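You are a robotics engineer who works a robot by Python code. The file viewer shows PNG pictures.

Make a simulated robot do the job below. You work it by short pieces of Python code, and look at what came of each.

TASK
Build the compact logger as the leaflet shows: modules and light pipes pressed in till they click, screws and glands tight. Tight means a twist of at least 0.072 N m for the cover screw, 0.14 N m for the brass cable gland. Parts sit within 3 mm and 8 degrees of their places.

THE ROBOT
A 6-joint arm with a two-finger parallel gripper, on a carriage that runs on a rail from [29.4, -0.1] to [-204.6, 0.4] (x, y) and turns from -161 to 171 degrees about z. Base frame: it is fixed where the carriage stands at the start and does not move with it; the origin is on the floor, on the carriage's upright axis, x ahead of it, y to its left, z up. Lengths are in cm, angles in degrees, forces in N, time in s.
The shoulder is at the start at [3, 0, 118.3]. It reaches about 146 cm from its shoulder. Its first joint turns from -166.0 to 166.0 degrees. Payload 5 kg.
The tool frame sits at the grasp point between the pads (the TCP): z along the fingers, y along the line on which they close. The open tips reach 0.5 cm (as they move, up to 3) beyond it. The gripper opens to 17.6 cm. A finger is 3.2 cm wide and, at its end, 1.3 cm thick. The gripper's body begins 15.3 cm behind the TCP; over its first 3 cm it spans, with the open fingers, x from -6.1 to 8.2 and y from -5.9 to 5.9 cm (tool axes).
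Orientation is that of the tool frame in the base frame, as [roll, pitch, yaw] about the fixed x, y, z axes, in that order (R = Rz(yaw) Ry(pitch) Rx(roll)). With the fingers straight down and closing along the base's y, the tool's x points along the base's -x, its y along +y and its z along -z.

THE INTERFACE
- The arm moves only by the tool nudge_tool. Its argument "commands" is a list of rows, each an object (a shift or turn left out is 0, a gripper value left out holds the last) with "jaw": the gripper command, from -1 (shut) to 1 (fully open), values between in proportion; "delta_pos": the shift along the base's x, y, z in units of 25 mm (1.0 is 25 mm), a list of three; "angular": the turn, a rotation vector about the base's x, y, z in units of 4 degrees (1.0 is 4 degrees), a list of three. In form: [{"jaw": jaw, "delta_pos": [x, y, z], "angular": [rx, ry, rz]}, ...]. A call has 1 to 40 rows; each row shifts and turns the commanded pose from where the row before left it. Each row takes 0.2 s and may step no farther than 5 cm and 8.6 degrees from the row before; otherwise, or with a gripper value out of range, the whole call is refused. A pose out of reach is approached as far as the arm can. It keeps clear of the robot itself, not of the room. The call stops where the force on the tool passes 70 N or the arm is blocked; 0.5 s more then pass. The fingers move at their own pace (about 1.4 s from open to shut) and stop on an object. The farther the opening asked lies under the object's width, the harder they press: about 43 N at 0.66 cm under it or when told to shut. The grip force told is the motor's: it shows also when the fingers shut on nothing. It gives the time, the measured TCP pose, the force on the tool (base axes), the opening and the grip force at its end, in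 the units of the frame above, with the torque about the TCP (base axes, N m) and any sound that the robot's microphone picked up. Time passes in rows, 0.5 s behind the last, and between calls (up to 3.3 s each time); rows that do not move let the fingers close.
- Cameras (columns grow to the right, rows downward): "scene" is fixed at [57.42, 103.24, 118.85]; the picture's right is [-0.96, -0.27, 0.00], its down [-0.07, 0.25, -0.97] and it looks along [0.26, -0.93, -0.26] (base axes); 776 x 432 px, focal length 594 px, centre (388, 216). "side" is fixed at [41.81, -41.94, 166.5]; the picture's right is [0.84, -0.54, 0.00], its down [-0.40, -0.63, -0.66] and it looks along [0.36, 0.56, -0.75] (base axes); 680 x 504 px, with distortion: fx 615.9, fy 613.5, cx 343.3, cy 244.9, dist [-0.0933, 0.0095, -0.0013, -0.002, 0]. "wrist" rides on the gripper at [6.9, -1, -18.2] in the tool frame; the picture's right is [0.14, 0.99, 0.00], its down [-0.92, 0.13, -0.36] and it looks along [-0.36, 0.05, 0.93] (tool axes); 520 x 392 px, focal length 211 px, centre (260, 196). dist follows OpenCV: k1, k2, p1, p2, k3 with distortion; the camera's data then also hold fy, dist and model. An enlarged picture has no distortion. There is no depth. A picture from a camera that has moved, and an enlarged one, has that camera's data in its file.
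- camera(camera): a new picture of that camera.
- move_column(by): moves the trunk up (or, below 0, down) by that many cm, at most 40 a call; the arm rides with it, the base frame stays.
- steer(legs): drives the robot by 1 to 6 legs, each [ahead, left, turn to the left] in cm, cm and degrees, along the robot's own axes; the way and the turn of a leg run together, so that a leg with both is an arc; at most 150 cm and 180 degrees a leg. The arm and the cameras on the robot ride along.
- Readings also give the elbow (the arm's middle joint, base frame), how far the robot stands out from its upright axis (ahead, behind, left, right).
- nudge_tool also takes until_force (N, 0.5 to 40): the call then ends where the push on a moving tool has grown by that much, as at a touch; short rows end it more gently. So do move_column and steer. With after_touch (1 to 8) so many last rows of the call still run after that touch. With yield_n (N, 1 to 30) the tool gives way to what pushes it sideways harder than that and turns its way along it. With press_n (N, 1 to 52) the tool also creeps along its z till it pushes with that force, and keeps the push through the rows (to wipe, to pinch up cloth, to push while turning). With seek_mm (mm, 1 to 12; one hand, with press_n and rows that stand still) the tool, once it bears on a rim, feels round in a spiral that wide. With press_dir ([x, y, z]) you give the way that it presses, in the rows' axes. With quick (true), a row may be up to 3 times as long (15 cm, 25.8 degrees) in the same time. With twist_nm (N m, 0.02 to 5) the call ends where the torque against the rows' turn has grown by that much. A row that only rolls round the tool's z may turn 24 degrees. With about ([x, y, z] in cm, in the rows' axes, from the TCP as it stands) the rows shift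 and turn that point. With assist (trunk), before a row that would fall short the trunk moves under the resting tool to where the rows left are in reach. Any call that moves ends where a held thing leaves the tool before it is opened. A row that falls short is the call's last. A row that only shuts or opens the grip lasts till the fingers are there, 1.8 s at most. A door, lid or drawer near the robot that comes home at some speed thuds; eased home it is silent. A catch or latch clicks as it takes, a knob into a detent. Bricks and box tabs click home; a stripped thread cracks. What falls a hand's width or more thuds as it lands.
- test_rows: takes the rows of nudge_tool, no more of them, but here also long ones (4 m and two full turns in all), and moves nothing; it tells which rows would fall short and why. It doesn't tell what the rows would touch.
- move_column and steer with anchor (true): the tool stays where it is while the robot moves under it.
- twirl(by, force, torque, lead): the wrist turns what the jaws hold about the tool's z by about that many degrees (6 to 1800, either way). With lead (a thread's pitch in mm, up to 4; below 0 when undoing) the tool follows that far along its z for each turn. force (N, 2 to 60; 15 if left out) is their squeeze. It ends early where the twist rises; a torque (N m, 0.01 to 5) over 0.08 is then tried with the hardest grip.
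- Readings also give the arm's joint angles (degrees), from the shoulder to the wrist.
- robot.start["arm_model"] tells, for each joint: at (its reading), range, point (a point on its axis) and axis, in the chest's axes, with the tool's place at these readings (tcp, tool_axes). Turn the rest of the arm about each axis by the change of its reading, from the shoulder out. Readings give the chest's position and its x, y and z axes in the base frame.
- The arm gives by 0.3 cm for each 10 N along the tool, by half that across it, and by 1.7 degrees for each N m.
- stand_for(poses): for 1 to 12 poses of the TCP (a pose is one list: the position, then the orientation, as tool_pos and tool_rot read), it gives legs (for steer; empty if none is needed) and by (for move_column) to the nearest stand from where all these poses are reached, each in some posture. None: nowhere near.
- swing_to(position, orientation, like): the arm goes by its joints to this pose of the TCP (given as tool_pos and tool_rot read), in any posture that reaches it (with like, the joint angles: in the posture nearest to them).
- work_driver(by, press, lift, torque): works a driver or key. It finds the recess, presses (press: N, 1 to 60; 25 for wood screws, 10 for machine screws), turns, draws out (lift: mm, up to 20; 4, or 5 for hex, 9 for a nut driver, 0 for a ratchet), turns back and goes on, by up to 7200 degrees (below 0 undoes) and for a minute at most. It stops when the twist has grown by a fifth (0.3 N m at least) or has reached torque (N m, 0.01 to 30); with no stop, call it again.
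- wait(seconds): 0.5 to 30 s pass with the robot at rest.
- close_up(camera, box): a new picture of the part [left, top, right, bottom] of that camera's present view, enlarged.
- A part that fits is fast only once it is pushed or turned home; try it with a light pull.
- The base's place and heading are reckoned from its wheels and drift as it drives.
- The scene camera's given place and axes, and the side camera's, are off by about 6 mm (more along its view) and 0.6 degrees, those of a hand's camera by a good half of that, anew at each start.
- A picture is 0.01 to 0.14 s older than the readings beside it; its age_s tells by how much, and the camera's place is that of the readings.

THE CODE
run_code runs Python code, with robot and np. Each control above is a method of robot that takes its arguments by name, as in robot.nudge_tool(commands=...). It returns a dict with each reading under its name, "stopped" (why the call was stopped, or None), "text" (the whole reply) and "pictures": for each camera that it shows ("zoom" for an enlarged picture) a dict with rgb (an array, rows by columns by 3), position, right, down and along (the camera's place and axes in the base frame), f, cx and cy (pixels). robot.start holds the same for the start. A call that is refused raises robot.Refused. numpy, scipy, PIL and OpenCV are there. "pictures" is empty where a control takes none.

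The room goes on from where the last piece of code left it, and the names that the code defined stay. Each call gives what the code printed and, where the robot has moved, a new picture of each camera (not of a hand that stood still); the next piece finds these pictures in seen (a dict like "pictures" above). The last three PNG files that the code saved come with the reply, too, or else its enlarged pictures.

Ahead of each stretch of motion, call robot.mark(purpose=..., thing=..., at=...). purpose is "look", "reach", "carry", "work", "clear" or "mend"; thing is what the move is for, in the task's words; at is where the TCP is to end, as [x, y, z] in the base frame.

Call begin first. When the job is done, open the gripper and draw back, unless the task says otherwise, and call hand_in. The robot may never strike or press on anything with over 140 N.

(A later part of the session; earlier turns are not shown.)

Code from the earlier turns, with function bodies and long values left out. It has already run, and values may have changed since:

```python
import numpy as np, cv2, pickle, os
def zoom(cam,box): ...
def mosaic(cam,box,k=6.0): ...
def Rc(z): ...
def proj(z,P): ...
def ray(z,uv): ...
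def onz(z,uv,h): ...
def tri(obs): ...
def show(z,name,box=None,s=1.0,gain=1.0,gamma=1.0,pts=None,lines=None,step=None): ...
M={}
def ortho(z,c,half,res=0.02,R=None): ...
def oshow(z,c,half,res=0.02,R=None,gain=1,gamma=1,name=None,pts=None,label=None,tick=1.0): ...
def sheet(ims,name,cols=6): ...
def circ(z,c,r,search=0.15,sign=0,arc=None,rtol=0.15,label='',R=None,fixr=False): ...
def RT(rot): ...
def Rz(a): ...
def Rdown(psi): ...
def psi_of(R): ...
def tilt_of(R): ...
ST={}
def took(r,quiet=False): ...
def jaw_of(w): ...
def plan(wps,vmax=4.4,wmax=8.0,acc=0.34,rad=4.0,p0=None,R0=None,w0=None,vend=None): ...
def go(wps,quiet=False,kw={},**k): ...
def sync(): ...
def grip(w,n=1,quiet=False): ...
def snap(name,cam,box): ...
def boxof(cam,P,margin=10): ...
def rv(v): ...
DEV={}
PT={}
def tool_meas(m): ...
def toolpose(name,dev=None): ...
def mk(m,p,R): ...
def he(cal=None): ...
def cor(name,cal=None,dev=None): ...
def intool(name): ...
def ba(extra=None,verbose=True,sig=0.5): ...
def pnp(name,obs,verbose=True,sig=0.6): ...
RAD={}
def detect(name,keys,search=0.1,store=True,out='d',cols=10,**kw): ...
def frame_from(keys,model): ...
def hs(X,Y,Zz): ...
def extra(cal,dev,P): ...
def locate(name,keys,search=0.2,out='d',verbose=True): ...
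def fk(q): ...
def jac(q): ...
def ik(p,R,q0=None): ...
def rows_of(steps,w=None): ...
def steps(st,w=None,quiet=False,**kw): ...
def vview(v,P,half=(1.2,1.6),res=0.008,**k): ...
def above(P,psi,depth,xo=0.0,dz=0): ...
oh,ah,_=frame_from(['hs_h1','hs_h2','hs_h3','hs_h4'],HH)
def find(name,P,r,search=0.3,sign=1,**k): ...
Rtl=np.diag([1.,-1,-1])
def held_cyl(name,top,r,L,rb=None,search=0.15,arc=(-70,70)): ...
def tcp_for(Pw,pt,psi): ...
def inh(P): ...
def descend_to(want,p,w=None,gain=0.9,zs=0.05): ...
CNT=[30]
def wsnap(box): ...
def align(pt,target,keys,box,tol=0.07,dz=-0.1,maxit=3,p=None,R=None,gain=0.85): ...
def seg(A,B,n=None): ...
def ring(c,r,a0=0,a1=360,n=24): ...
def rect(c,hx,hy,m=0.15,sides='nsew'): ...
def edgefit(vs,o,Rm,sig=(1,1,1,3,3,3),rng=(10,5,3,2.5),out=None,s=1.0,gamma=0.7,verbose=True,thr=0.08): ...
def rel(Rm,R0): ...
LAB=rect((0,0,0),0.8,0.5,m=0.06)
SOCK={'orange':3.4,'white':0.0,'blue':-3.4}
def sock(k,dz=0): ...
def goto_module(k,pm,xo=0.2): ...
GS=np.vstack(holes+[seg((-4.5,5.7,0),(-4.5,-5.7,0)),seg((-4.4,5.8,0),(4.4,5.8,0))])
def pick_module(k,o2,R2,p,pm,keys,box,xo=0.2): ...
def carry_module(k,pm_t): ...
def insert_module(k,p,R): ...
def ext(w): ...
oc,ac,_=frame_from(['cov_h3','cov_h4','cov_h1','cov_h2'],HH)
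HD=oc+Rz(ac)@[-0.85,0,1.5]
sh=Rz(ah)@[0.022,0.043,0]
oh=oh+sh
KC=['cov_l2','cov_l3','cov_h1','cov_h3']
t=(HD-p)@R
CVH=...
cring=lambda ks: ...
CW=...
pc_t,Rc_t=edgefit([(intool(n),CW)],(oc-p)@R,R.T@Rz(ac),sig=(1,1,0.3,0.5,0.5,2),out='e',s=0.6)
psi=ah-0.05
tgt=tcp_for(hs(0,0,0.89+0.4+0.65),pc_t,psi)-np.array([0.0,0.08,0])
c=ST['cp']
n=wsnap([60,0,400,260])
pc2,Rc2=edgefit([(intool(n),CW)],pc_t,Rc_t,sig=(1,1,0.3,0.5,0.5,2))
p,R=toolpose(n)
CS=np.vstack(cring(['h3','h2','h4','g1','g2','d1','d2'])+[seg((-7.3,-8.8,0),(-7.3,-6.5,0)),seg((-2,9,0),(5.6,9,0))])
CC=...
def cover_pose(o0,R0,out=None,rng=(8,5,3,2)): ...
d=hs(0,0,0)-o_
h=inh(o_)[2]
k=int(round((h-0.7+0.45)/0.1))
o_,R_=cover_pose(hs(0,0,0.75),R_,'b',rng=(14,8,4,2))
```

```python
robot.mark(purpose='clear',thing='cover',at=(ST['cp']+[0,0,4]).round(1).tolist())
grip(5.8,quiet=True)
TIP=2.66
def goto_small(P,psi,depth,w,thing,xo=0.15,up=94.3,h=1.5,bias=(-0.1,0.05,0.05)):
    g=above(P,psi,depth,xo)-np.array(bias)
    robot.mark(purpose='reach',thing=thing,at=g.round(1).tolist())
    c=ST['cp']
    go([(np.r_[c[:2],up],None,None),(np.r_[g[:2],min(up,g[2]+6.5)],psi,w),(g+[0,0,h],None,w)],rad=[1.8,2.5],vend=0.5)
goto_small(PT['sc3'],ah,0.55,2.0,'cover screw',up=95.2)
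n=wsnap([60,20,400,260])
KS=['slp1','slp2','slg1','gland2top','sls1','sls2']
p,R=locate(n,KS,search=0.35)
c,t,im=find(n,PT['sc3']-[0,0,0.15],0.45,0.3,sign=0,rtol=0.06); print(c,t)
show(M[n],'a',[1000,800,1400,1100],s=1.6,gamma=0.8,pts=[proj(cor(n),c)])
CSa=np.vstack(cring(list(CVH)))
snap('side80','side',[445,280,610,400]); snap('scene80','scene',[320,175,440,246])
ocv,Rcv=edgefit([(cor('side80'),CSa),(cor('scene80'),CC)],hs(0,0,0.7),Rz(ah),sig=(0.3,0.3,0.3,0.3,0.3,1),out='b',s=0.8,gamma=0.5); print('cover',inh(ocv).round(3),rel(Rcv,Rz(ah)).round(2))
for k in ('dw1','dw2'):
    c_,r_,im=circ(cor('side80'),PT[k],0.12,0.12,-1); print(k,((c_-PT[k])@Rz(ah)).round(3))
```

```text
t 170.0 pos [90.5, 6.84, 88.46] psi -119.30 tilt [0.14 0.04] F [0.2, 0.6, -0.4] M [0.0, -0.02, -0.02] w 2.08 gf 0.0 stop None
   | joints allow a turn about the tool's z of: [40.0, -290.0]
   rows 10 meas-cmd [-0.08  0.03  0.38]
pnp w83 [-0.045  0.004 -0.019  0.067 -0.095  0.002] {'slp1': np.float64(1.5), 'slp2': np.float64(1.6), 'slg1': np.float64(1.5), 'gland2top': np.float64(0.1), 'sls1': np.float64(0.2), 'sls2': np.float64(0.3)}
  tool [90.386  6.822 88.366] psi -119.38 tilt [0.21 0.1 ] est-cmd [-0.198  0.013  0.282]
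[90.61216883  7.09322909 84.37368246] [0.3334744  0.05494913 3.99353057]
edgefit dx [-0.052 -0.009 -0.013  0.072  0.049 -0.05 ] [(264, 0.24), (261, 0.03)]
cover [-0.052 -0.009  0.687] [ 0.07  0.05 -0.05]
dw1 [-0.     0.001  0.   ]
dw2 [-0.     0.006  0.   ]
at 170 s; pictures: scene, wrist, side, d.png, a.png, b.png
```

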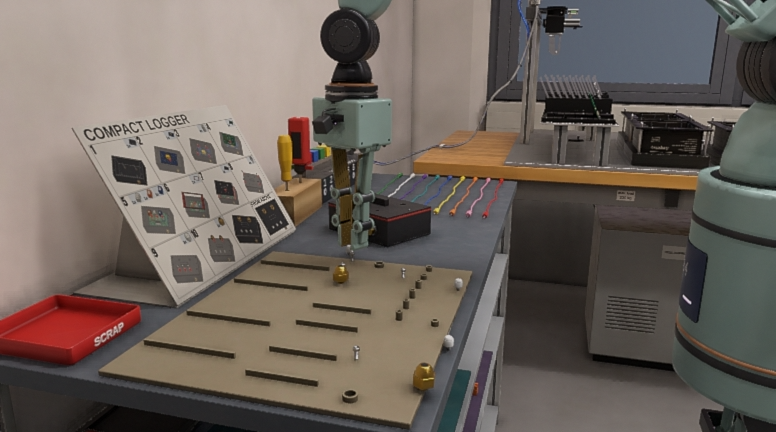

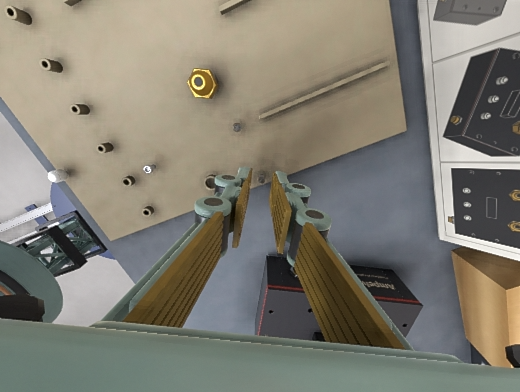

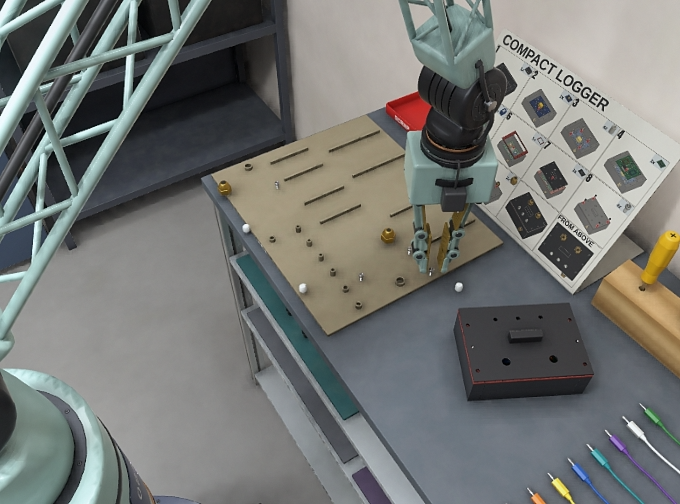

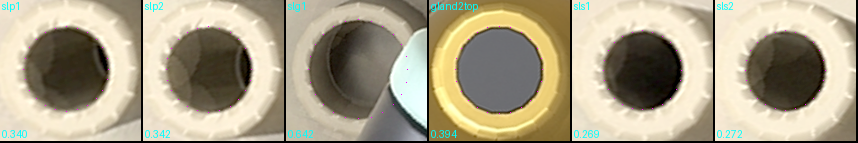

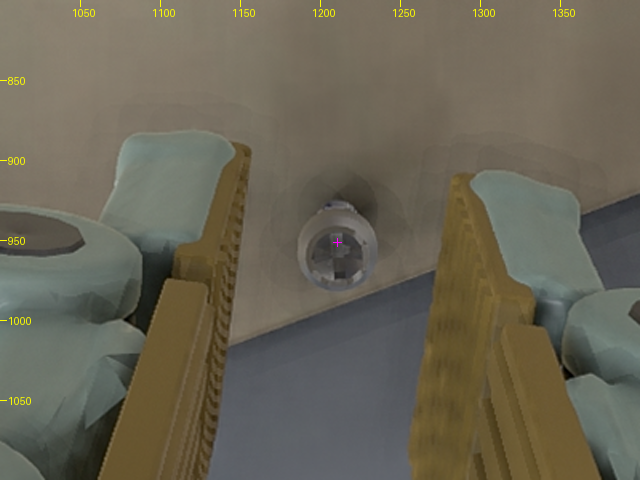

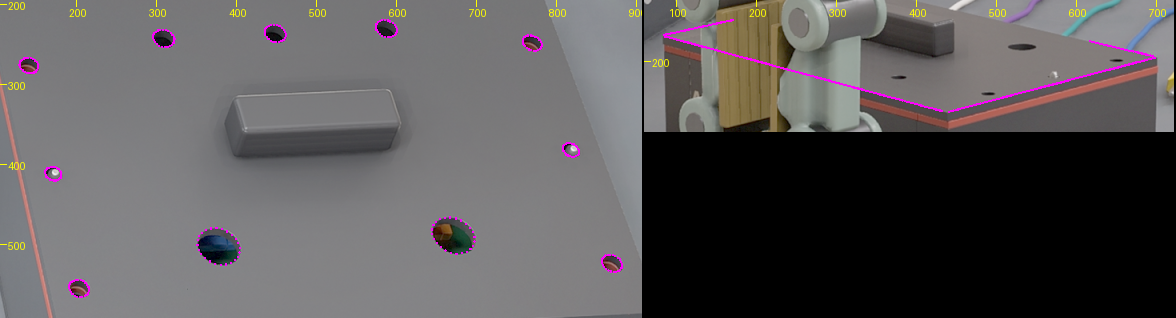

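```python
for k,(x,y,r_) in CVH.items(): PT['C'+k]=ocv+Rcv@[x,y,0]; PT['C'+k][2]=ocv[2]; RAD['C'+k]=r_
ZSC=84.55
# screw model in a frame with +x toward the hand camera, origin at the top of the head
SH=np.vstack([ring((0,0,-0.09),0.445,105,255,n=20),ring((0,0,-0.37),0.45,-70,70,n=20)])
def screw_at(n,P,out=None,rng=(14,7,3,2)):
    p,R=toolpose(n)
    o,_=edgefit([(cor(n),SH)],[P[0],P[1],ZSC],Rz(psi_of(R)+180),sig=(1,1,0.001,0.001,0.001,0.001),rng=rng,out=out,s=3,verbose=False,thr=0.04)
    return o,(o-p)@R
c,t=screw_at(n,c,'a'); print(c,t)
descend_to(above(c,ah,0.6,0.2),p,w=1.8,gain=0.65,zs=0.03)
n=wsnap([80,60,310,215]); p,R=locate(n,['slp2','gland2top','sls1','sls2'],search=0.3,out=None)
c2,t=screw_at(n,c,'b'); print(c2,t)
```

```text
[90.54824287  7.12140571 84.54999864] [ 0.32725472 -0.01417631  3.81703459]
t 171.8 pos [90.61, 6.96, 86.44] psi -119.30 tilt [-0.  0.] F [1.0, -0.3, -0.5] M [-0.02, 0.02, 0.02] w 1.79 gf 0.1 stop None
   | joints allow a turn about the tool's z of: [40.0, -290.0]
   rows 5 meas-cmd [-0.02  0.07  0.08]
pnp w84 [ 0.007  0.04  -0.015  0.048 -0.037  0.023] {'slp2': np.float64(1.8), 'gland2top': np.float64(0.1), 'sls1': np.float64(0.5)}
  tool [90.547  6.992 86.47 ] psi -119.36 tilt [0.01 0.05] est-cmd [-0.079  0.102  0.113]
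[90.56365989  7.16088901 84.54999972] [ 0.15414237 -0.06812435  1.92059567]
at 172 s; pictures: scene, wrist, side, a.png, b.png
```

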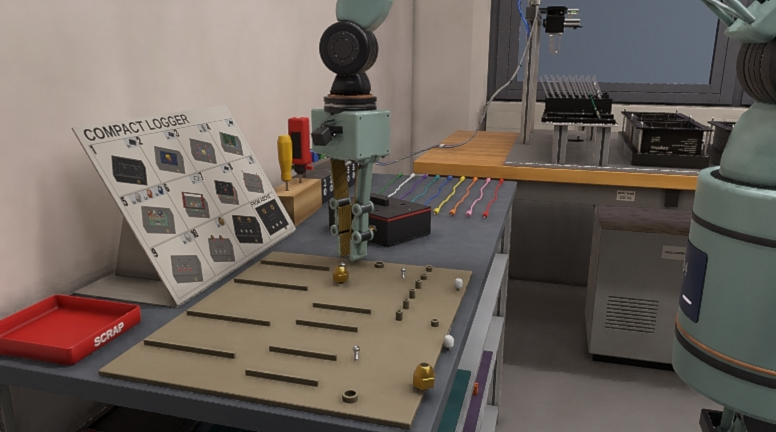

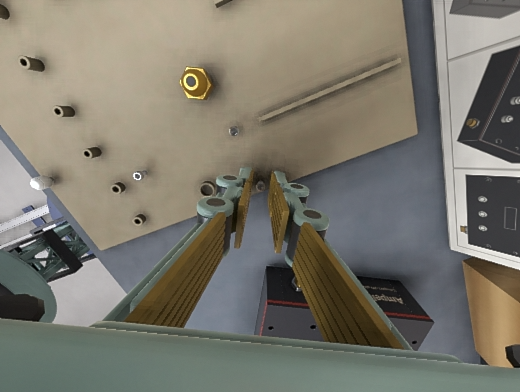

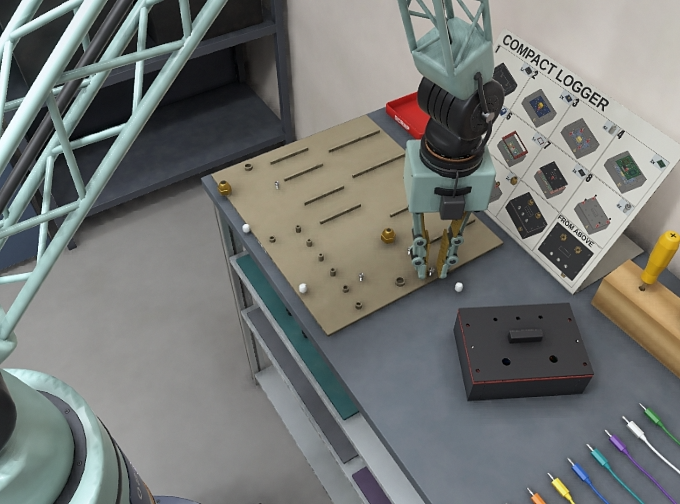

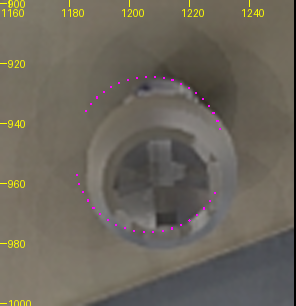

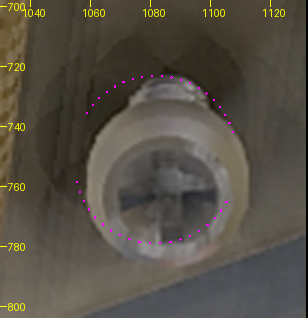

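```python
def screw_at(n,P,search=0.3):
    c,rr,im=circ(cor(n),[P[0],P[1],ZSC],0.33,search,1,rtol=0.06); p,R=toolpose(n)
    return c,(c-p)@R,im
c,t,im0=screw_at(n,c2); print(c,t)
grip(0.4)
n=wsnap([220,150,305,213])
top,rr,im1=circ(intool(n),t,0.33,0.2,1,rtol=0.06,R=Rtl); print(top,rr)
def hole_xy(k): return (PT['C'+k]+hs(CVH[k][0],CVH[k][1],0.69))/2
def carry_small(pt,target,psi,thing,h=0.55,sink=0.7,up=94.6,bias=(-0.05,0.05,0.0)):
    tgt=tcp_for(np.array(target)+[0,0,h],pt,psi)-np.array(bias)
    robot.mark(purpose='carry',thing=thing,at=(tgt-[0,0,h+sink]).round(1).tolist())
    c=ST['cp']
    go([(np.r_[c[:2],up],None,None),(np.r_[tgt[:2],max(up+0.5,tgt[2]+2.5)],psi,None),(tgt,None,None)],rad=[2.5,1.5],vend=0.4)
assert 0.8<ST['w']<1.0
carry_small(top+[0,0,1.57],hole_xy('h3'),ah,'cover screw')
n=wsnap([200,110,440,260])
KV=['Cl1','Cl2','Cl3','Ch1','Ch2','Cg1']
p,R=locate(n,KV,search=0.35)
top,rr,im2=circ(intool(n),top,0.33,0.1,1,rtol=0.06,R=Rtl); print(top,rr)
s=snap('scene81','scene',boxof('scene',[hole_xy('h3')+[0,0,1]],30))
tip=p+R@(top+[0,0,1.57]); print('tip rel hole',((tip-hole_xy('h3'))@Rz(ah)).round(3))
sheet([im0,im1,im2],'e')
uv=proj(cor(n),tip); uv2=proj(cor('scene81'),tip)
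sheet([show(M[n],None,[uv[0]-90,uv[1]-70,uv[0]+90,uv[1]+70],s=3,gamma=0.6,pts=[uv,proj(cor(n),hole_xy('h3'))]),show(s,None,[uv2[0]-70,uv2[1]-70,uv2[0]+70,uv2[1]+40],s=4,gamma=0.6,pts=[uv2])],'a',2)
```

```text
[90.55768642  7.05374374 84.55      ] [ 0.05783228 -0.02079415  1.92050621]
t 172.3 pos [90.61, 6.95, 86.44] psi -119.30 tilt [-0.  0.] F [0.6, 0.1, -0.9] M [-0.02, 0.02, -0.02] w 0.88 gf 30.6 stop None
   | mean force: [-0.03, 0.11, 0.01] | joints allow a turn about the tool's z of: [40.0, -290.0]
[0.02619544 0.03412453 1.92050621] 0.36034127614332717
t 174.8 pos [86.17, -7.38, 92.6] psi -119.30 tilt [-0.21  0.23] F [-0.6, -0.7, -0.4] M [-0.01, 0.02, 0.01] w 0.88 gf 30.4 stop None
   | joints allow a turn about the tool's z of: [60.0, -280.0]
   rows 10 meas-cmd [-0.04 -0.11  0.1 ]
pnp w86 [ 0.045  0.029  0.039 -0.027 -0.075 -0.064] {'Cl1': np.float64(0.0), 'Cl2': np.float64(0.1), 'Cl3': np.float64(0.3), 'Ch1': np.float64(0.3), 'Ch2': np.float64(0.2), 'Cg1': np.float64(0.0)}
  tool [86.081 -7.331 92.606] psi -119.38 tilt [-0.13  0.13] est-cmd [-0.127 -0.059  0.102]
[0.07023097 0.02947817 1.92050621] 0.3127046615610076
tip rel hole [ 0.086 -0.029  0.652]
at 175 s; pictures: scene, wrist, side, d.png, e.png, a.png
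```

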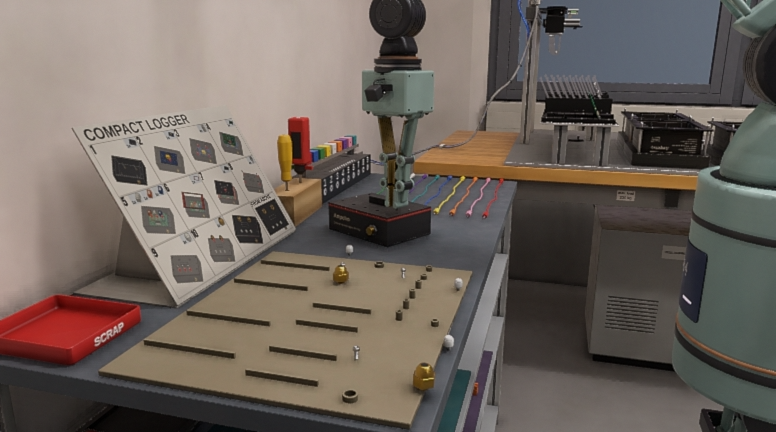

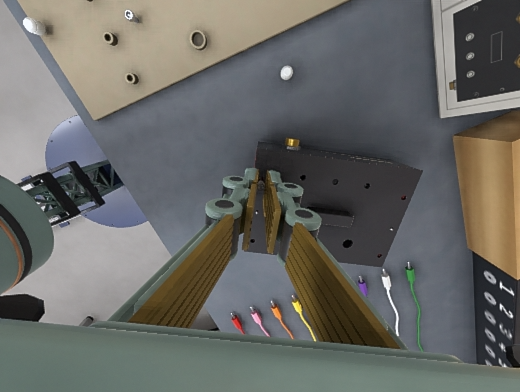

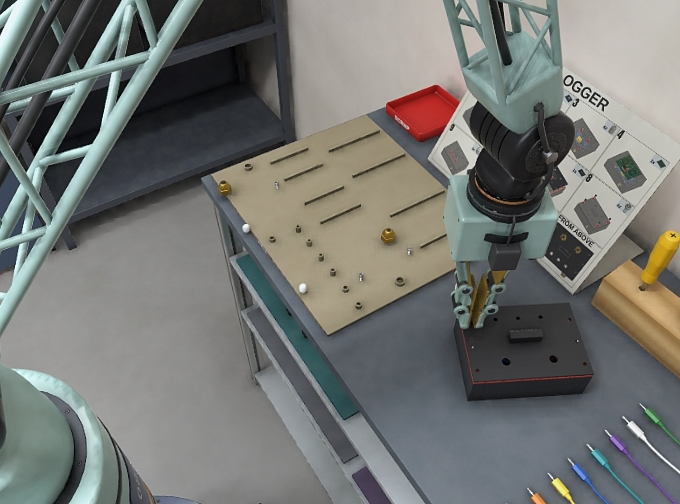

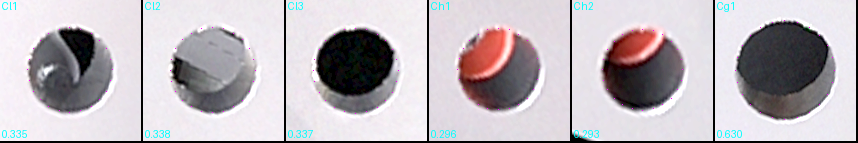

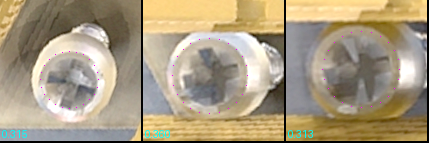

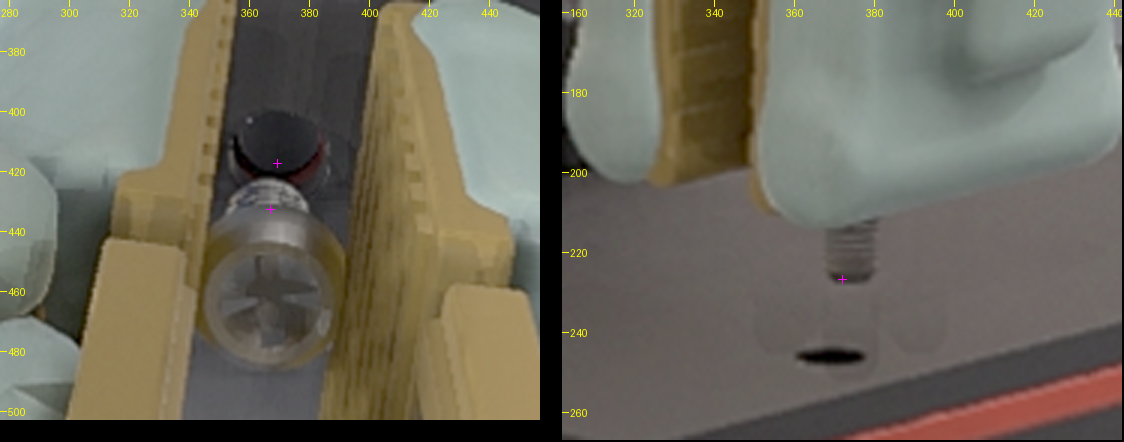

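```python
def tipfit(n,sc,P,r=0.25,rt=0.195,ch=0.06,hh=0.45,out='a',rng=(5,3,2)):
    zc=cor(sc); zw=cor(n); vs=[]
    d=P-zc['position']; a=np.degrees(np.arctan2(d[1],d[0])); e=Rz(a)[:,1]
    vs.append((zc,np.vstack([seg(e*r+[0,0,ch+0.05],e*r+[0,0,hh],n=10),seg(-e*r+[0,0,ch+0.05],-e*r+[0,0,hh],n=10),ring((0,0,0),rt,a+180-45,a+180+45,n=10)])))
    d=zw['position']-P; a=np.degrees(np.arctan2(d[1],d[0]))
    vs.append((zw,ring((0,0,ch),r-0.005,a-55,a+55,n=20)))
    o,_=edgefit(vs,P,np.eye(3),sig=(0.3,0.3,0.1,0.001,0.001,0.001),rng=rng,out=out,s=5,gamma=0.6,thr=0.04)
    return o
o=tipfit(n,'scene81',tip); print('tip rel hole',((o-hole_xy('h3'))@Rz(ah)).round(3),'in tool',((o-p)@R).round(3))
print(proj(cor('scene81'),PT['Ch3']))
```

```text
edgefit dx [-0.023 -0.029  0.012 -0.     0.     0.   ] [(20, 0.33), (20, 0.04)]
tip rel hole [ 0.122 -0.035  0.664] in tool [0.034 0.023 3.479]
[368.89902878 246.36853469]
at 175 s; pictures: a.png
```

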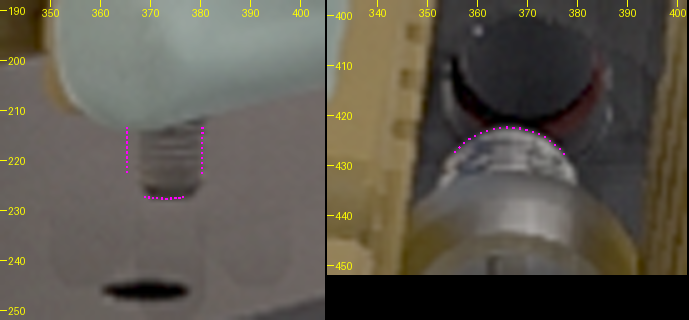

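```python
tip_t=(o-p)@R+[-0.015,0,0]
bx=[280,140,430,250]
def insert_screw(k,p,R):
    p,R,d=align(tip_t,hole_xy(k),KV,bx,p=p,R=R,maxit=2,tol=0.065,dz=-0.3,gain=0.65)
    assert np.linalg.norm(d)<0.1
    h=(p+R@tip_t-hole_xy(k))[2]; m=int(round((h+0.7+0.15)/0.09))
    r=steps([d*0.6+[0,0,-0.06]]+[[0,0,-0.09]]*(m-1),until_force=3)
    n=wsnap(bx); p,R=locate(n,KV,search=0.25,out=None,verbose=False)
    print('tip rel hole',((p+R@tip_t-hole_xy(k))@Rz(ah)).round(3))
    s=snap('scene82','scene',boxof('scene',[hole_xy(k)+[0,0,1]],30)); uv2=proj(cor('scene82'),hole_xy(k))
    n=wsnap([220,150,305,213])
    sheet([show(M[n],None,[170,110,350,250],s=2,gamma=0.6),show(s,None,[uv2[0]-70,uv2[1]-70,uv2[0]+70,uv2[1]+30],s=3,gamma=0.6,pts=[uv2])],'a',2)
    return p,R
p,R=insert_screw('h3',p,R)
```

```text
error [ 0.137 -0.035  0.   ] z above 0.66
  error [-0.046 -0.059  0.   ] z above 0.41
  error [0.031 0.004 0.   ] z above 0.29
t 179.2 pos [86.26, -7.21, 91.32] psi -119.30 tilt [-0.13  0.19] F [-0.6, 0.3, -0.1] M [-0.01, 0.0, -0.01] w 0.88 gf 30.3 stop stopped in row 12: the force on the tool changed by as much as was asked; the commanded pose now lies on the row's line, as far along as the tool got
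   | joints allow a turn about the tool's z of: [60.0, -280.0] | stopped in row 12: the force on the tool changed by as much as was asked; the commanded pose now lies on the row's line, as far along as the tool got
   meas-cmd [-0.04  0.02  0.35]
tip rel hole [-0.038  0.024 -0.614]
at 179 s; pictures: scene, wrist, side, a.png
```

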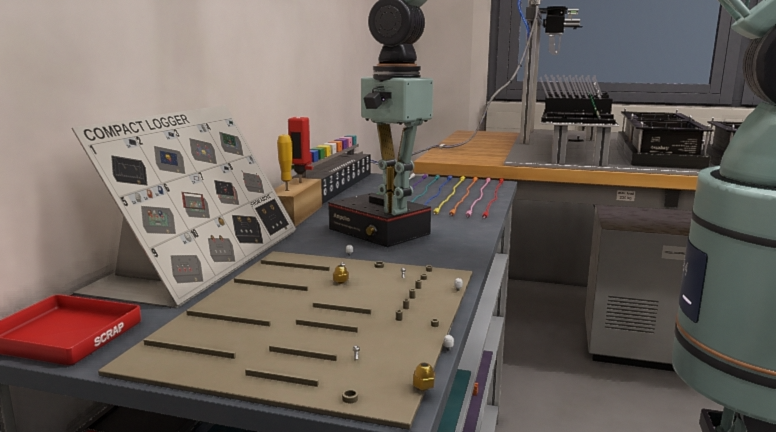

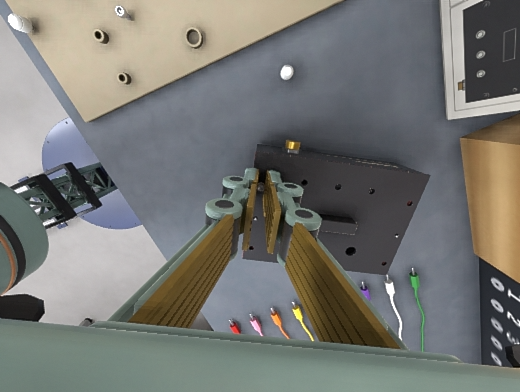

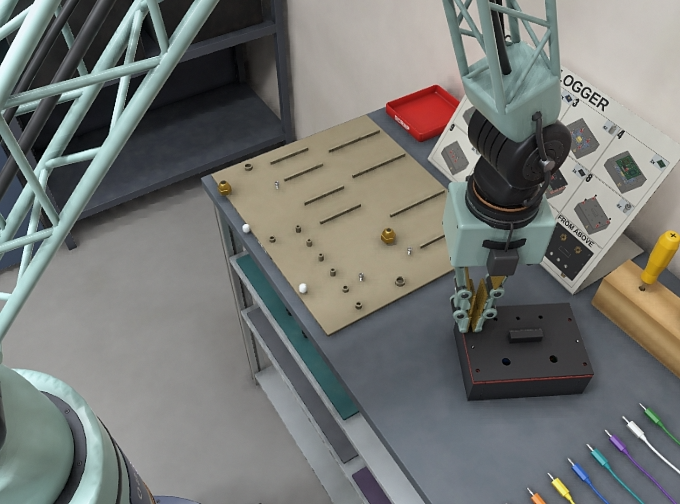

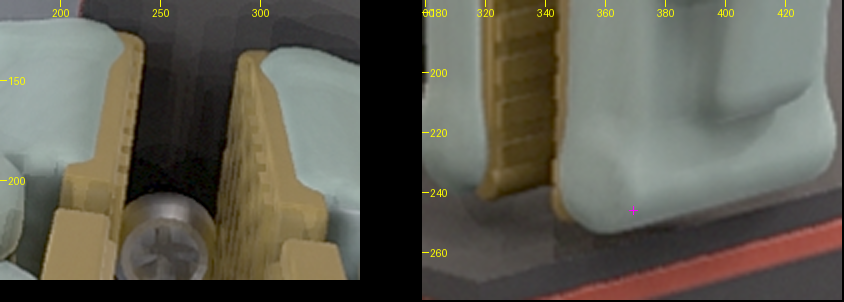

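```python
robot.mark(purpose='clear',thing='cover screw',at=(ST['cp']+[0,0,3]).round(1).tolist())
grip(1.6,quiet=True)
goto_small(PT['sc2'],ah,0.58,1.9,'cover screw',up=95.0,bias=(-0.1,0.05,0.15))
n=wsnap([40,20,330,260])
KS=['gland2top','sls1','sls2','sls3','sls4']
p,R=locate(n,KS,search=0.35)
c,t,im=screw_at(n,PT['sc2']); print(c,t)
uv=proj(cor(n),c)
s=snap('side83','side',[445,290,560,375]); s2=snap('scene83','scene',[330,175,440,246])
sheet([show(M[n],None,[uv[0]-200,uv[1]-200,uv[0]+200,uv[1]+100],s=1.4,gamma=0.8,pts=[uv]),show(s,None,[60,120,260,300],s=2.4,gamma=0.6),show(s2,None,s=0.8,gamma=0.6)],'a',3)
```

```text
t 182.5 pos [90.25, 12.68, 87.8] psi -119.20 tilt [0.05 0.09] F [0.0, 0.3, 0.4] M [-0.05, -0.04, 0.03] w 2.0 gf 0.1 stop None
   | joints allow a turn about the tool's z of: [40.0, -300.0]
   rows 10 meas-cmd [ 0.   -0.06 -0.13]
pnp w91 [-0.023 -0.018  0.078  0.059  0.051 -0.081] {'gland2top': np.float64(0.3), 'sls1': np.float64(0.4), 'sls2': np.float64(0.2), 'sls3': np.float64(0.1), 'sls4': np.float64(0.4)}
  tool [90.161 12.746 87.952] psi -119.39 tilt [-0.01  0.08] est-cmd [-0.085  0.005  0.02 ]
[90.27590668 12.96037169 84.55      ] [ 0.23914265 -0.00195854  3.40195039]
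at 182 s; pictures: scene, wrist, side, d.png, a.png
```

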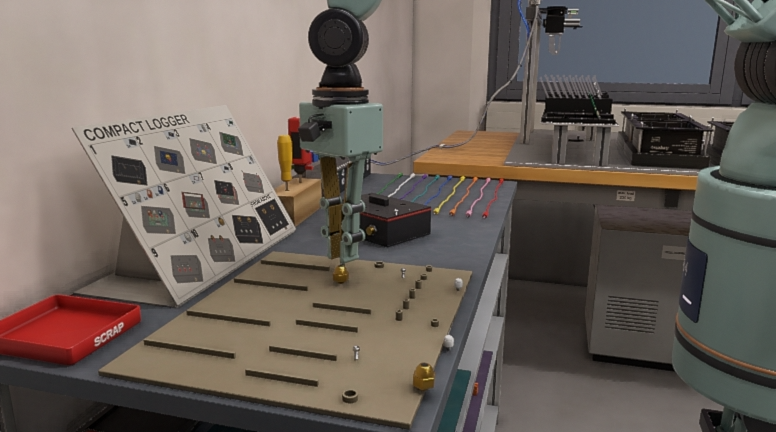

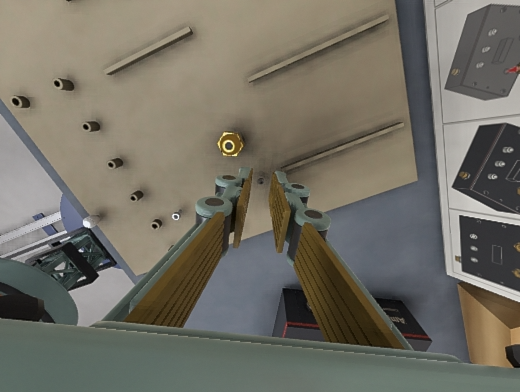

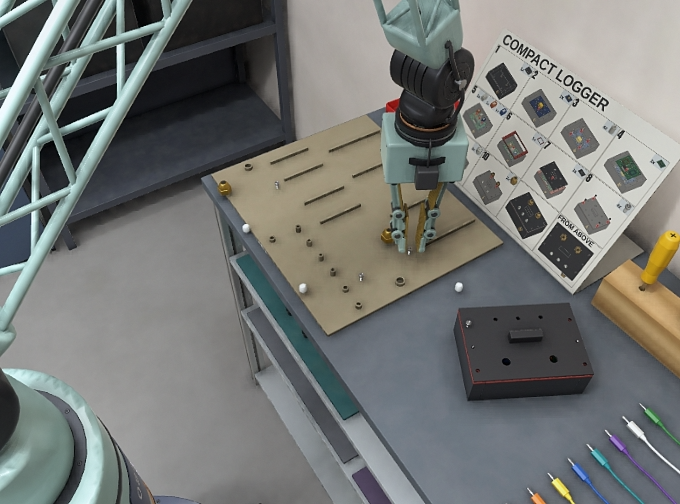

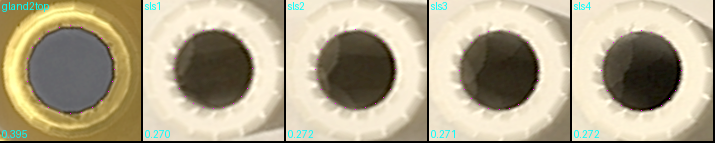

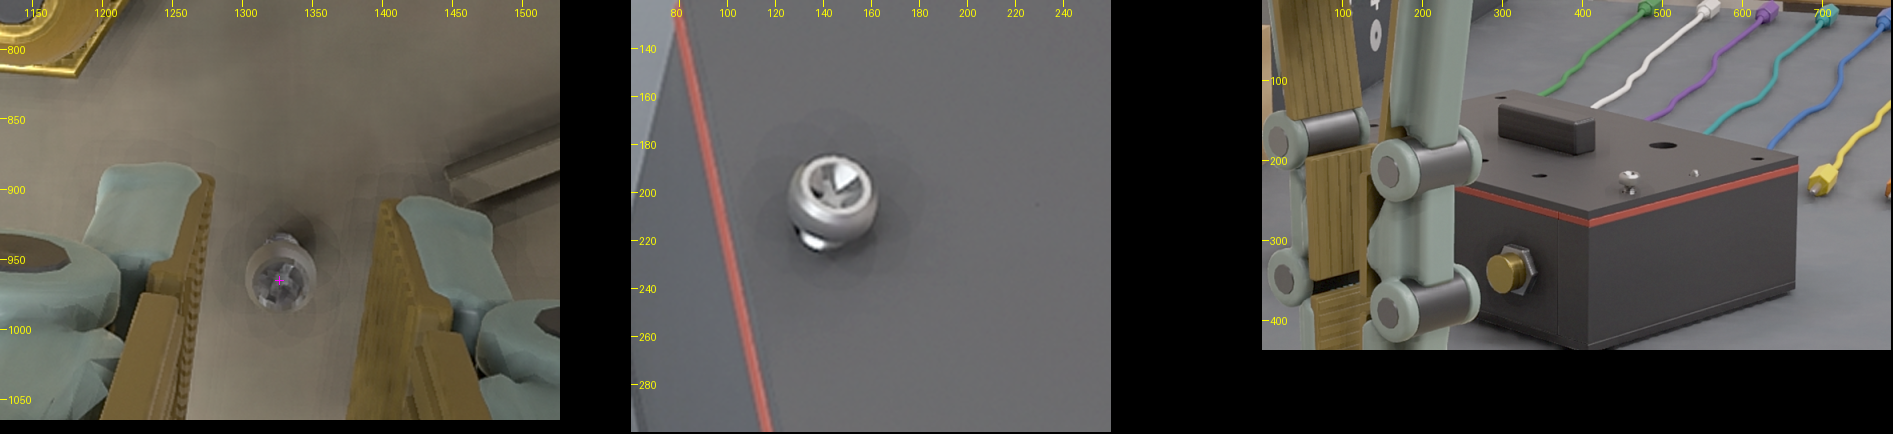

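```python
def pick_screw(c,p,psi,keys,box,depth=0.56):
    descend_to(above(c,psi,depth,0.2),p,w=1.7,gain=0.65,zs=0.05)
    n=wsnap(box); p,R=locate(n,keys,search=0.3,out=None,verbose=False)
    c2,t,im0=screw_at(n,c,0.2); print(c2,t)
    assert abs(t[1]-0.02)<0.17 and 1.85<t[2]<2.28, 'off'
    grip(0.4)
    n=wsnap([220,150,305,213])
    top,rr,im1=circ(intool(n),t,0.32,0.2,1,rtol=0.04,R=Rtl); print(top,rr)
    assert 0.8<ST['w']<1.0
    return top
def check_screw(k,top,box):
    n=wsnap(box); p,R=locate(n,KV,search=0.35)
    top,rr,im2=circ(intool(n),top,0.32,0.1,1,rtol=0.04,R=Rtl); print(top,rr)
    snap('scene81','scene',boxof('scene',[hole_xy(k)+[0,0,1]],30))
    o=tipfit(n,'scene81',p+R@(top+[0,0,1.57]),r=0.235); print('tip rel hole',((o-hole_xy(k))@Rz(ah)).round(3),'in tool',((o-p)@R).round(3))
    return p,R,(o-p)@R
top=pick_screw(c,p,ah,['gland2top','sls1','sls2','sls3'],[70,100,305,213])
carry_small(top+[0,0,1.57],hole_xy('h1'),ah,'cover screw')
KV=['Cl1','Cl2','Cl3','Ch4','Cg2']; bx=[110,130,250,250]
p,R,tip_t=check_screw('h1',top,[110,130,305,250])
```

```text
t 183.7 pos [90.35, 12.7, 86.74] psi -119.20 tilt [0.05 0.09] F [0.8, 1.0, 0.5] M [0.04, -0.03, -0.03] w 1.68 gf 0.0 stop None
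   | joints allow a turn about the tool's z of: [40.0, -300.0]
   rows 4 meas-cmd [ 0.09 -0.07  0.06]
[90.26614371 12.93794899 84.55      ] [ 0.20066196 -0.07747508  2.16899918]
t 184.5 pos [90.36, 12.7, 86.73] psi -119.20 tilt [0.05 0.09] F [0.5, 0.4, -0.4] M [0.0, -0.03, -0.01] w 0.91 gf 32.9 stop None
   | mean force: [-0.17, 0.01, -0.1] | joints allow a turn about the tool's z of: [40.0, -300.0]
[0.14521586 0.07965501 2.16899918] 0.32259037318750794
t 187.6 pos [100.2, -15.19, 92.91] psi -119.20 tilt [-0.04  0.14] F [0.4, 0.3, 0.4] M [0.02, -0.05, -0.01] w 0.91 gf 32.4 stop None
   | joints allow a turn about the tool's z of: [60.0, -280.0]
   rows 13 meas-cmd [-0.06  0.04  0.16]
pnp w94 [ 0.024  0.012  0.002  0.016 -0.008 -0.066] {'Cl1': np.float64(0.3), 'Cl2': np.float64(0.2), 'Cl3': np.float64(0.2), 'Ch4': np.float64(0.2), 'Cg2': np.float64(0.1)}
  tool [100.169 -15.246  92.92 ] psi -119.35 tilt [-0.05  0.06] est-cmd [-0.096 -0.011  0.168]
[0.2066162  0.05202147 2.16899918] 0.31172681573490213
edgefit dx [-0.068  0.011  0.037  0.    -0.    -0.   ] [(30, 0.23), (20, 0.24)]
tip rel hole [ 0.037 -0.106  0.755] in tool [ 0.183 -0.012  3.702]
at 188 s; pictures: scene, wrist, side, d.png, a.png
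```

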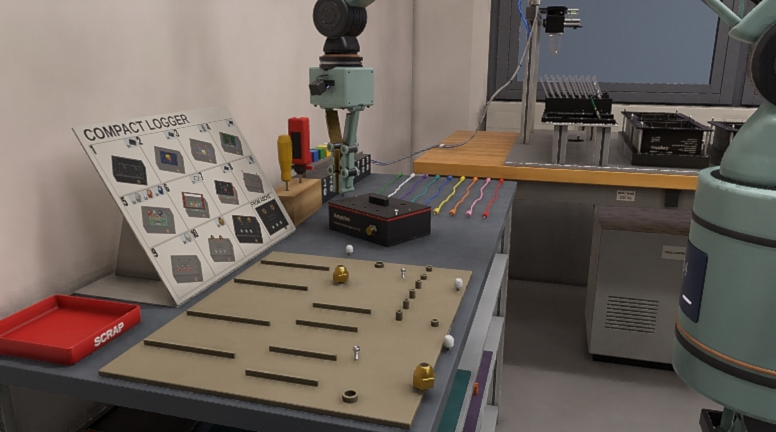

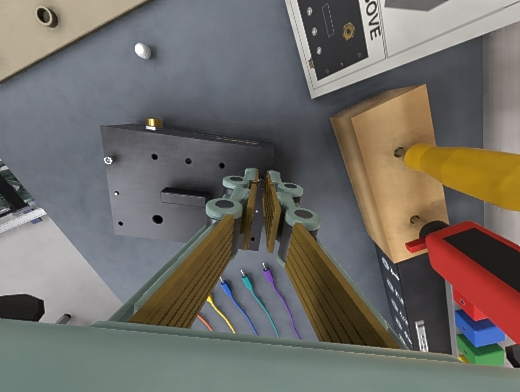

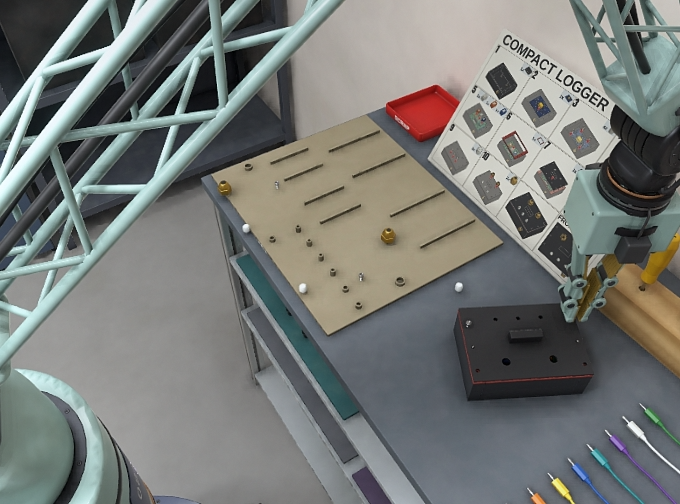

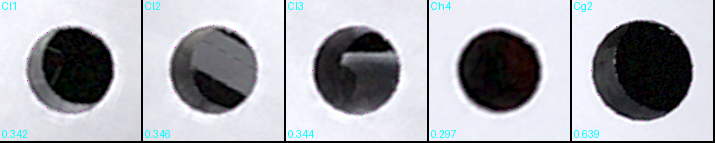

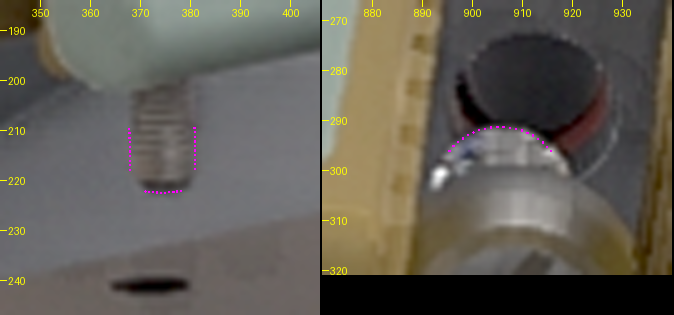

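```python
nd=wsnap([370,110,520,340]); DEV[nd]=DEV['w94'].copy(); ND=[nd]
p,R=insert_screw('h1',p,R)
```

```text
error [ 0.037 -0.106  0.   ] z above 0.75
  error [0.05  0.058 0.   ] z above 0.31
  error [-0.049 -0.061  0.   ] z above 0.32
t 192.2 pos [100.36, -15.35, 91.36] psi -119.20 tilt [0.05 0.09] F [-0.9, -0.5, 1.0] M [0.01, -0.01, 0.02] w 0.91 gf 32.0 stop stopped in row 13: the force on the tool changed by as much as was asked; the commanded pose now lies on the row's line, as far along as the tool got
   | joints allow a turn about the tool's z of: [60.0, -280.0] | stopped in row 13: the force on the tool changed by as much as was asked; the commanded pose now lies on the row's line, as far along as the tool got
   meas-cmd [ 0.02 -0.11  0.14]
tip rel hole [-0.014 -0.025 -0.769]
at 192 s; pictures: scene, wrist, side, a.png
```

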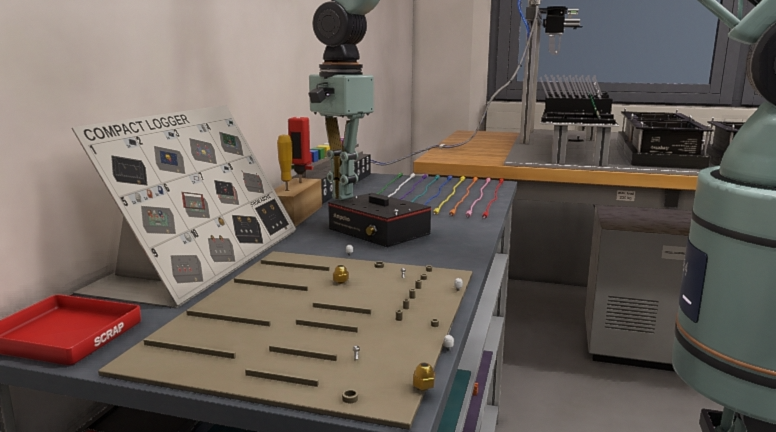

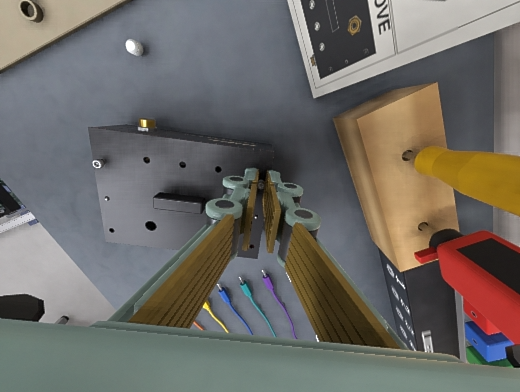

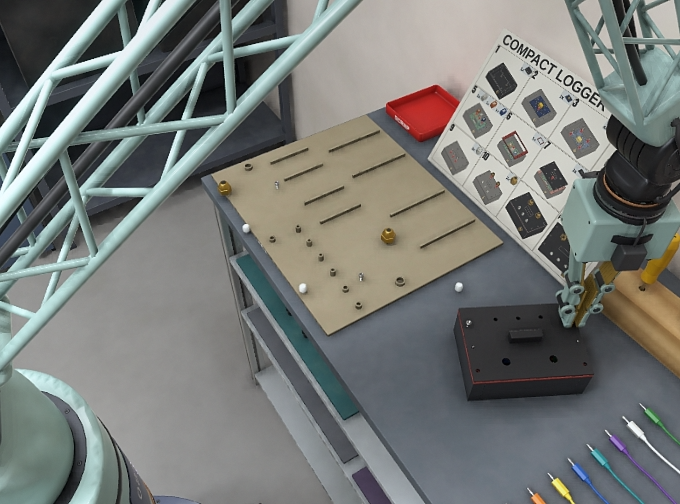

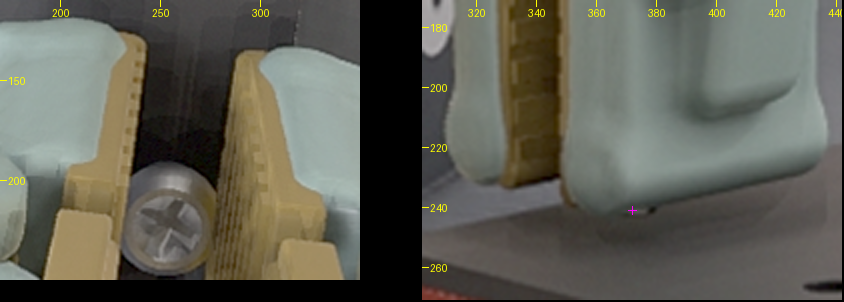

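```python
robot.mark(purpose='clear',thing='cover screw',at=(ST['cp']+[0,0,3]).round(1).tolist())
grip(1.6,quiet=True)
goto_small(PT['sc4'],ah,0.58,1.9,'cover screw',up=95.0,bias=(-0.15,0.05,0.1))
n=wsnap([130,20,400,240])
KS=['gland2top','sls1','sls2','sls3','sls4']
p,R=locate(n,KS,search=0.35)
c,t,im=screw_at(n,PT['sc4']); print(c,t)
uv=proj(cor(n),c)
s=snap('side84','side',[500,290,610,375])
sheet([show(M[n],None,[uv[0]-200,uv[1]-200,uv[0]+200,uv[1]+100],s=1.4,gamma=0.8,pts=[uv]),show(s,None,[300,60,560,260],s=2,gamma=0.6)],'a',2)
```

```text
t 196.0 pos [79.84, 12.44, 87.97] psi -119.50 tilt [-0.32 -0.16] F [-0.1, 0.0, 0.4] M [-0.07, -0.01, 0.0] w 1.91 gf 0.1 stop None
   | joints allow a turn about the tool's z of: [40.0, -300.0]
   rows 13 meas-cmd [ 0.11  0.11 -0.02]
pnp w100 [-0.013 -0.031  0.031  0.038  0.018  0.007] {'gland2top': np.float64(0.1), 'sls1': np.float64(0.2), 'sls2': np.float64(0.2), 'sls3': np.float64(0.1), 'sls4': np.float64(0.2)}
  tool [79.715 12.39  87.993] psi -119.54 tilt [-0.3  -0.14] est-cmd [-0.011  0.06  -0.   ]
[79.64457219 12.52160924 84.55      ] [ 0.09642758 -0.11461892  3.44274819]
at 196 s; pictures: scene, wrist, side, d.png, a.png
```

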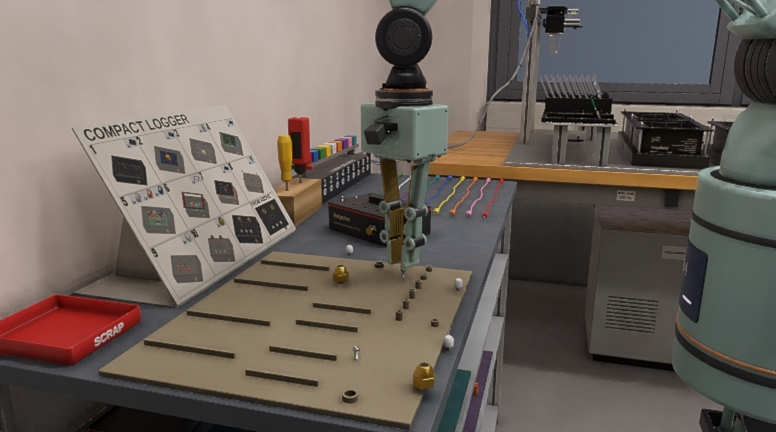

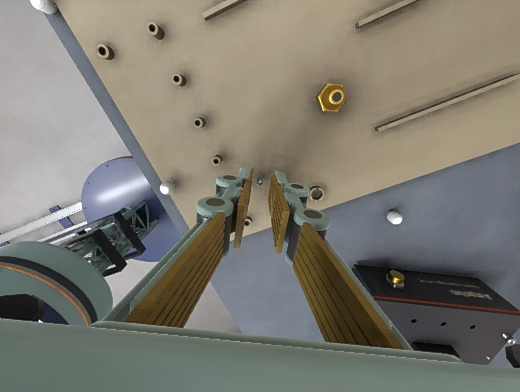

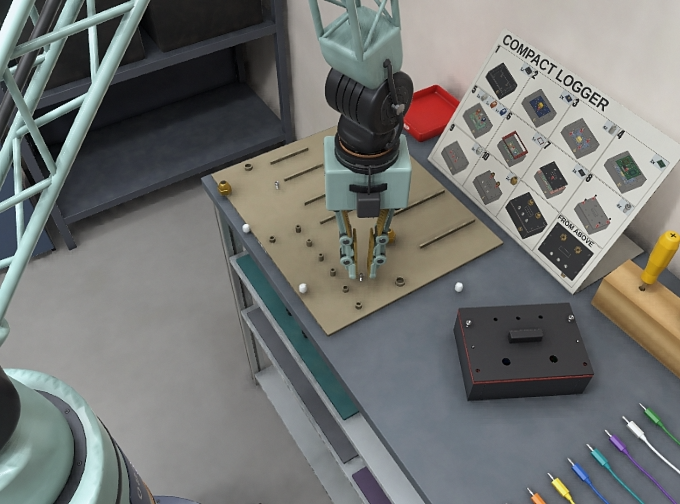

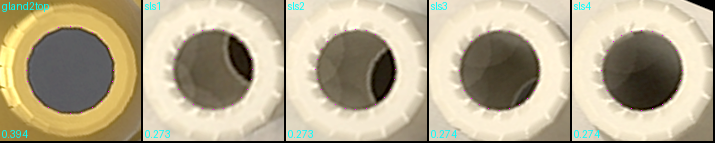

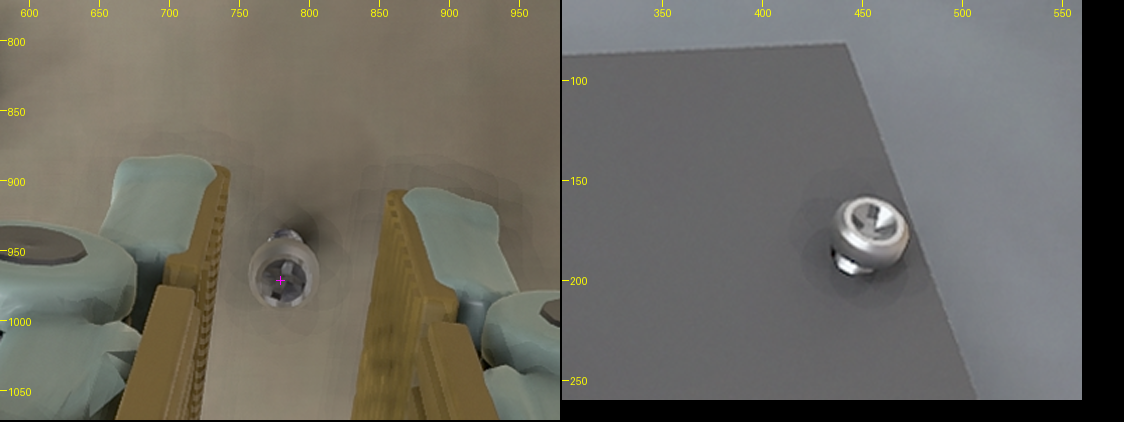

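```python
top=pick_screw(c,p,ah,['gland2top','sls1','sls2','sls3'],[160,50,360,213],depth=0.6)
carry_small(top+[0,0,1.57],hole_xy('h4'),ah,'cover screw',up=95.0,bias=(-0.05,0.03,0.1))
KV=['Cl1','Cl2','Cl3','Cg1','Ch2']; bx=[280,80,420,215]
p,R,tip_t=check_screw('h4',top,[220,80,420,215])
```

```text
t 197.6 pos [79.66, 12.34, 86.7] psi -119.50 tilt [ 0.22 -0.01] F [-0.1, 0.5, 0.2] M [0.04, 0.0, -0.01] w 1.63 gf 0.2 stop None
   | joints allow a turn about the tool's z of: [40.0, -300.0]
   rows 5 meas-cmd [0.04 0.04 0.04]
[79.67160453 12.54642991 84.55      ] [ 0.21396713 -0.04757489  2.21333459]
t 198.3 pos [79.67, 12.34, 86.7] psi -119.50 tilt [ 0.22 -0.01] F [0.2, 0.0, 0.4] M [0.0, 0.0, -0.04] w 0.9 gf 33.6 stop None
   | mean force: [0.13, 0.28, -0.31] | joints allow a turn about the tool's z of: [40.0, -300.0]
[0.14201616 0.05913542 2.21333459] 0.3223685108238437
t 201.4 pos [82.17, -14.41, 92.87] psi -119.40 tilt [0.1  0.17] F [0.3, 0.6, -0.2] M [0.03, 0.01, -0.01] w 0.9 gf 33.2 stop None
   | joints allow a turn about the tool's z of: [60.0, -280.0]
   rows 13 meas-cmd [-0.07 -0.08  0.17]
pnp w103 [ 0.019 -0.048 -0.025 -0.019  0.022 -0.041] {'Cl1': np.float64(0.2), 'Cl2': np.float64(0.2), 'Cl3': np.float64(0.2), 'Cg1': np.float64(0.2), 'Ch2': np.float64(0.1)}
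  tool [ 82.098 -14.511  92.803] psi -119.43 tilt [0.02 0.12] est-cmd [-0.14  -0.18   0.106]
[0.10547874 0.02915616 2.21333459] 0.29866079012237734
edgefit dx [ 0.01   0.103  0.063  0.     0.    -0.   ] [(30, 0.46), (20, 0.23)]
tip rel hole [ 0.162 -0.05   0.619] in tool [ 0.2   -0.013  3.72 ]
at 201 s; pictures: scene, wrist, side, d.png, a.png
```

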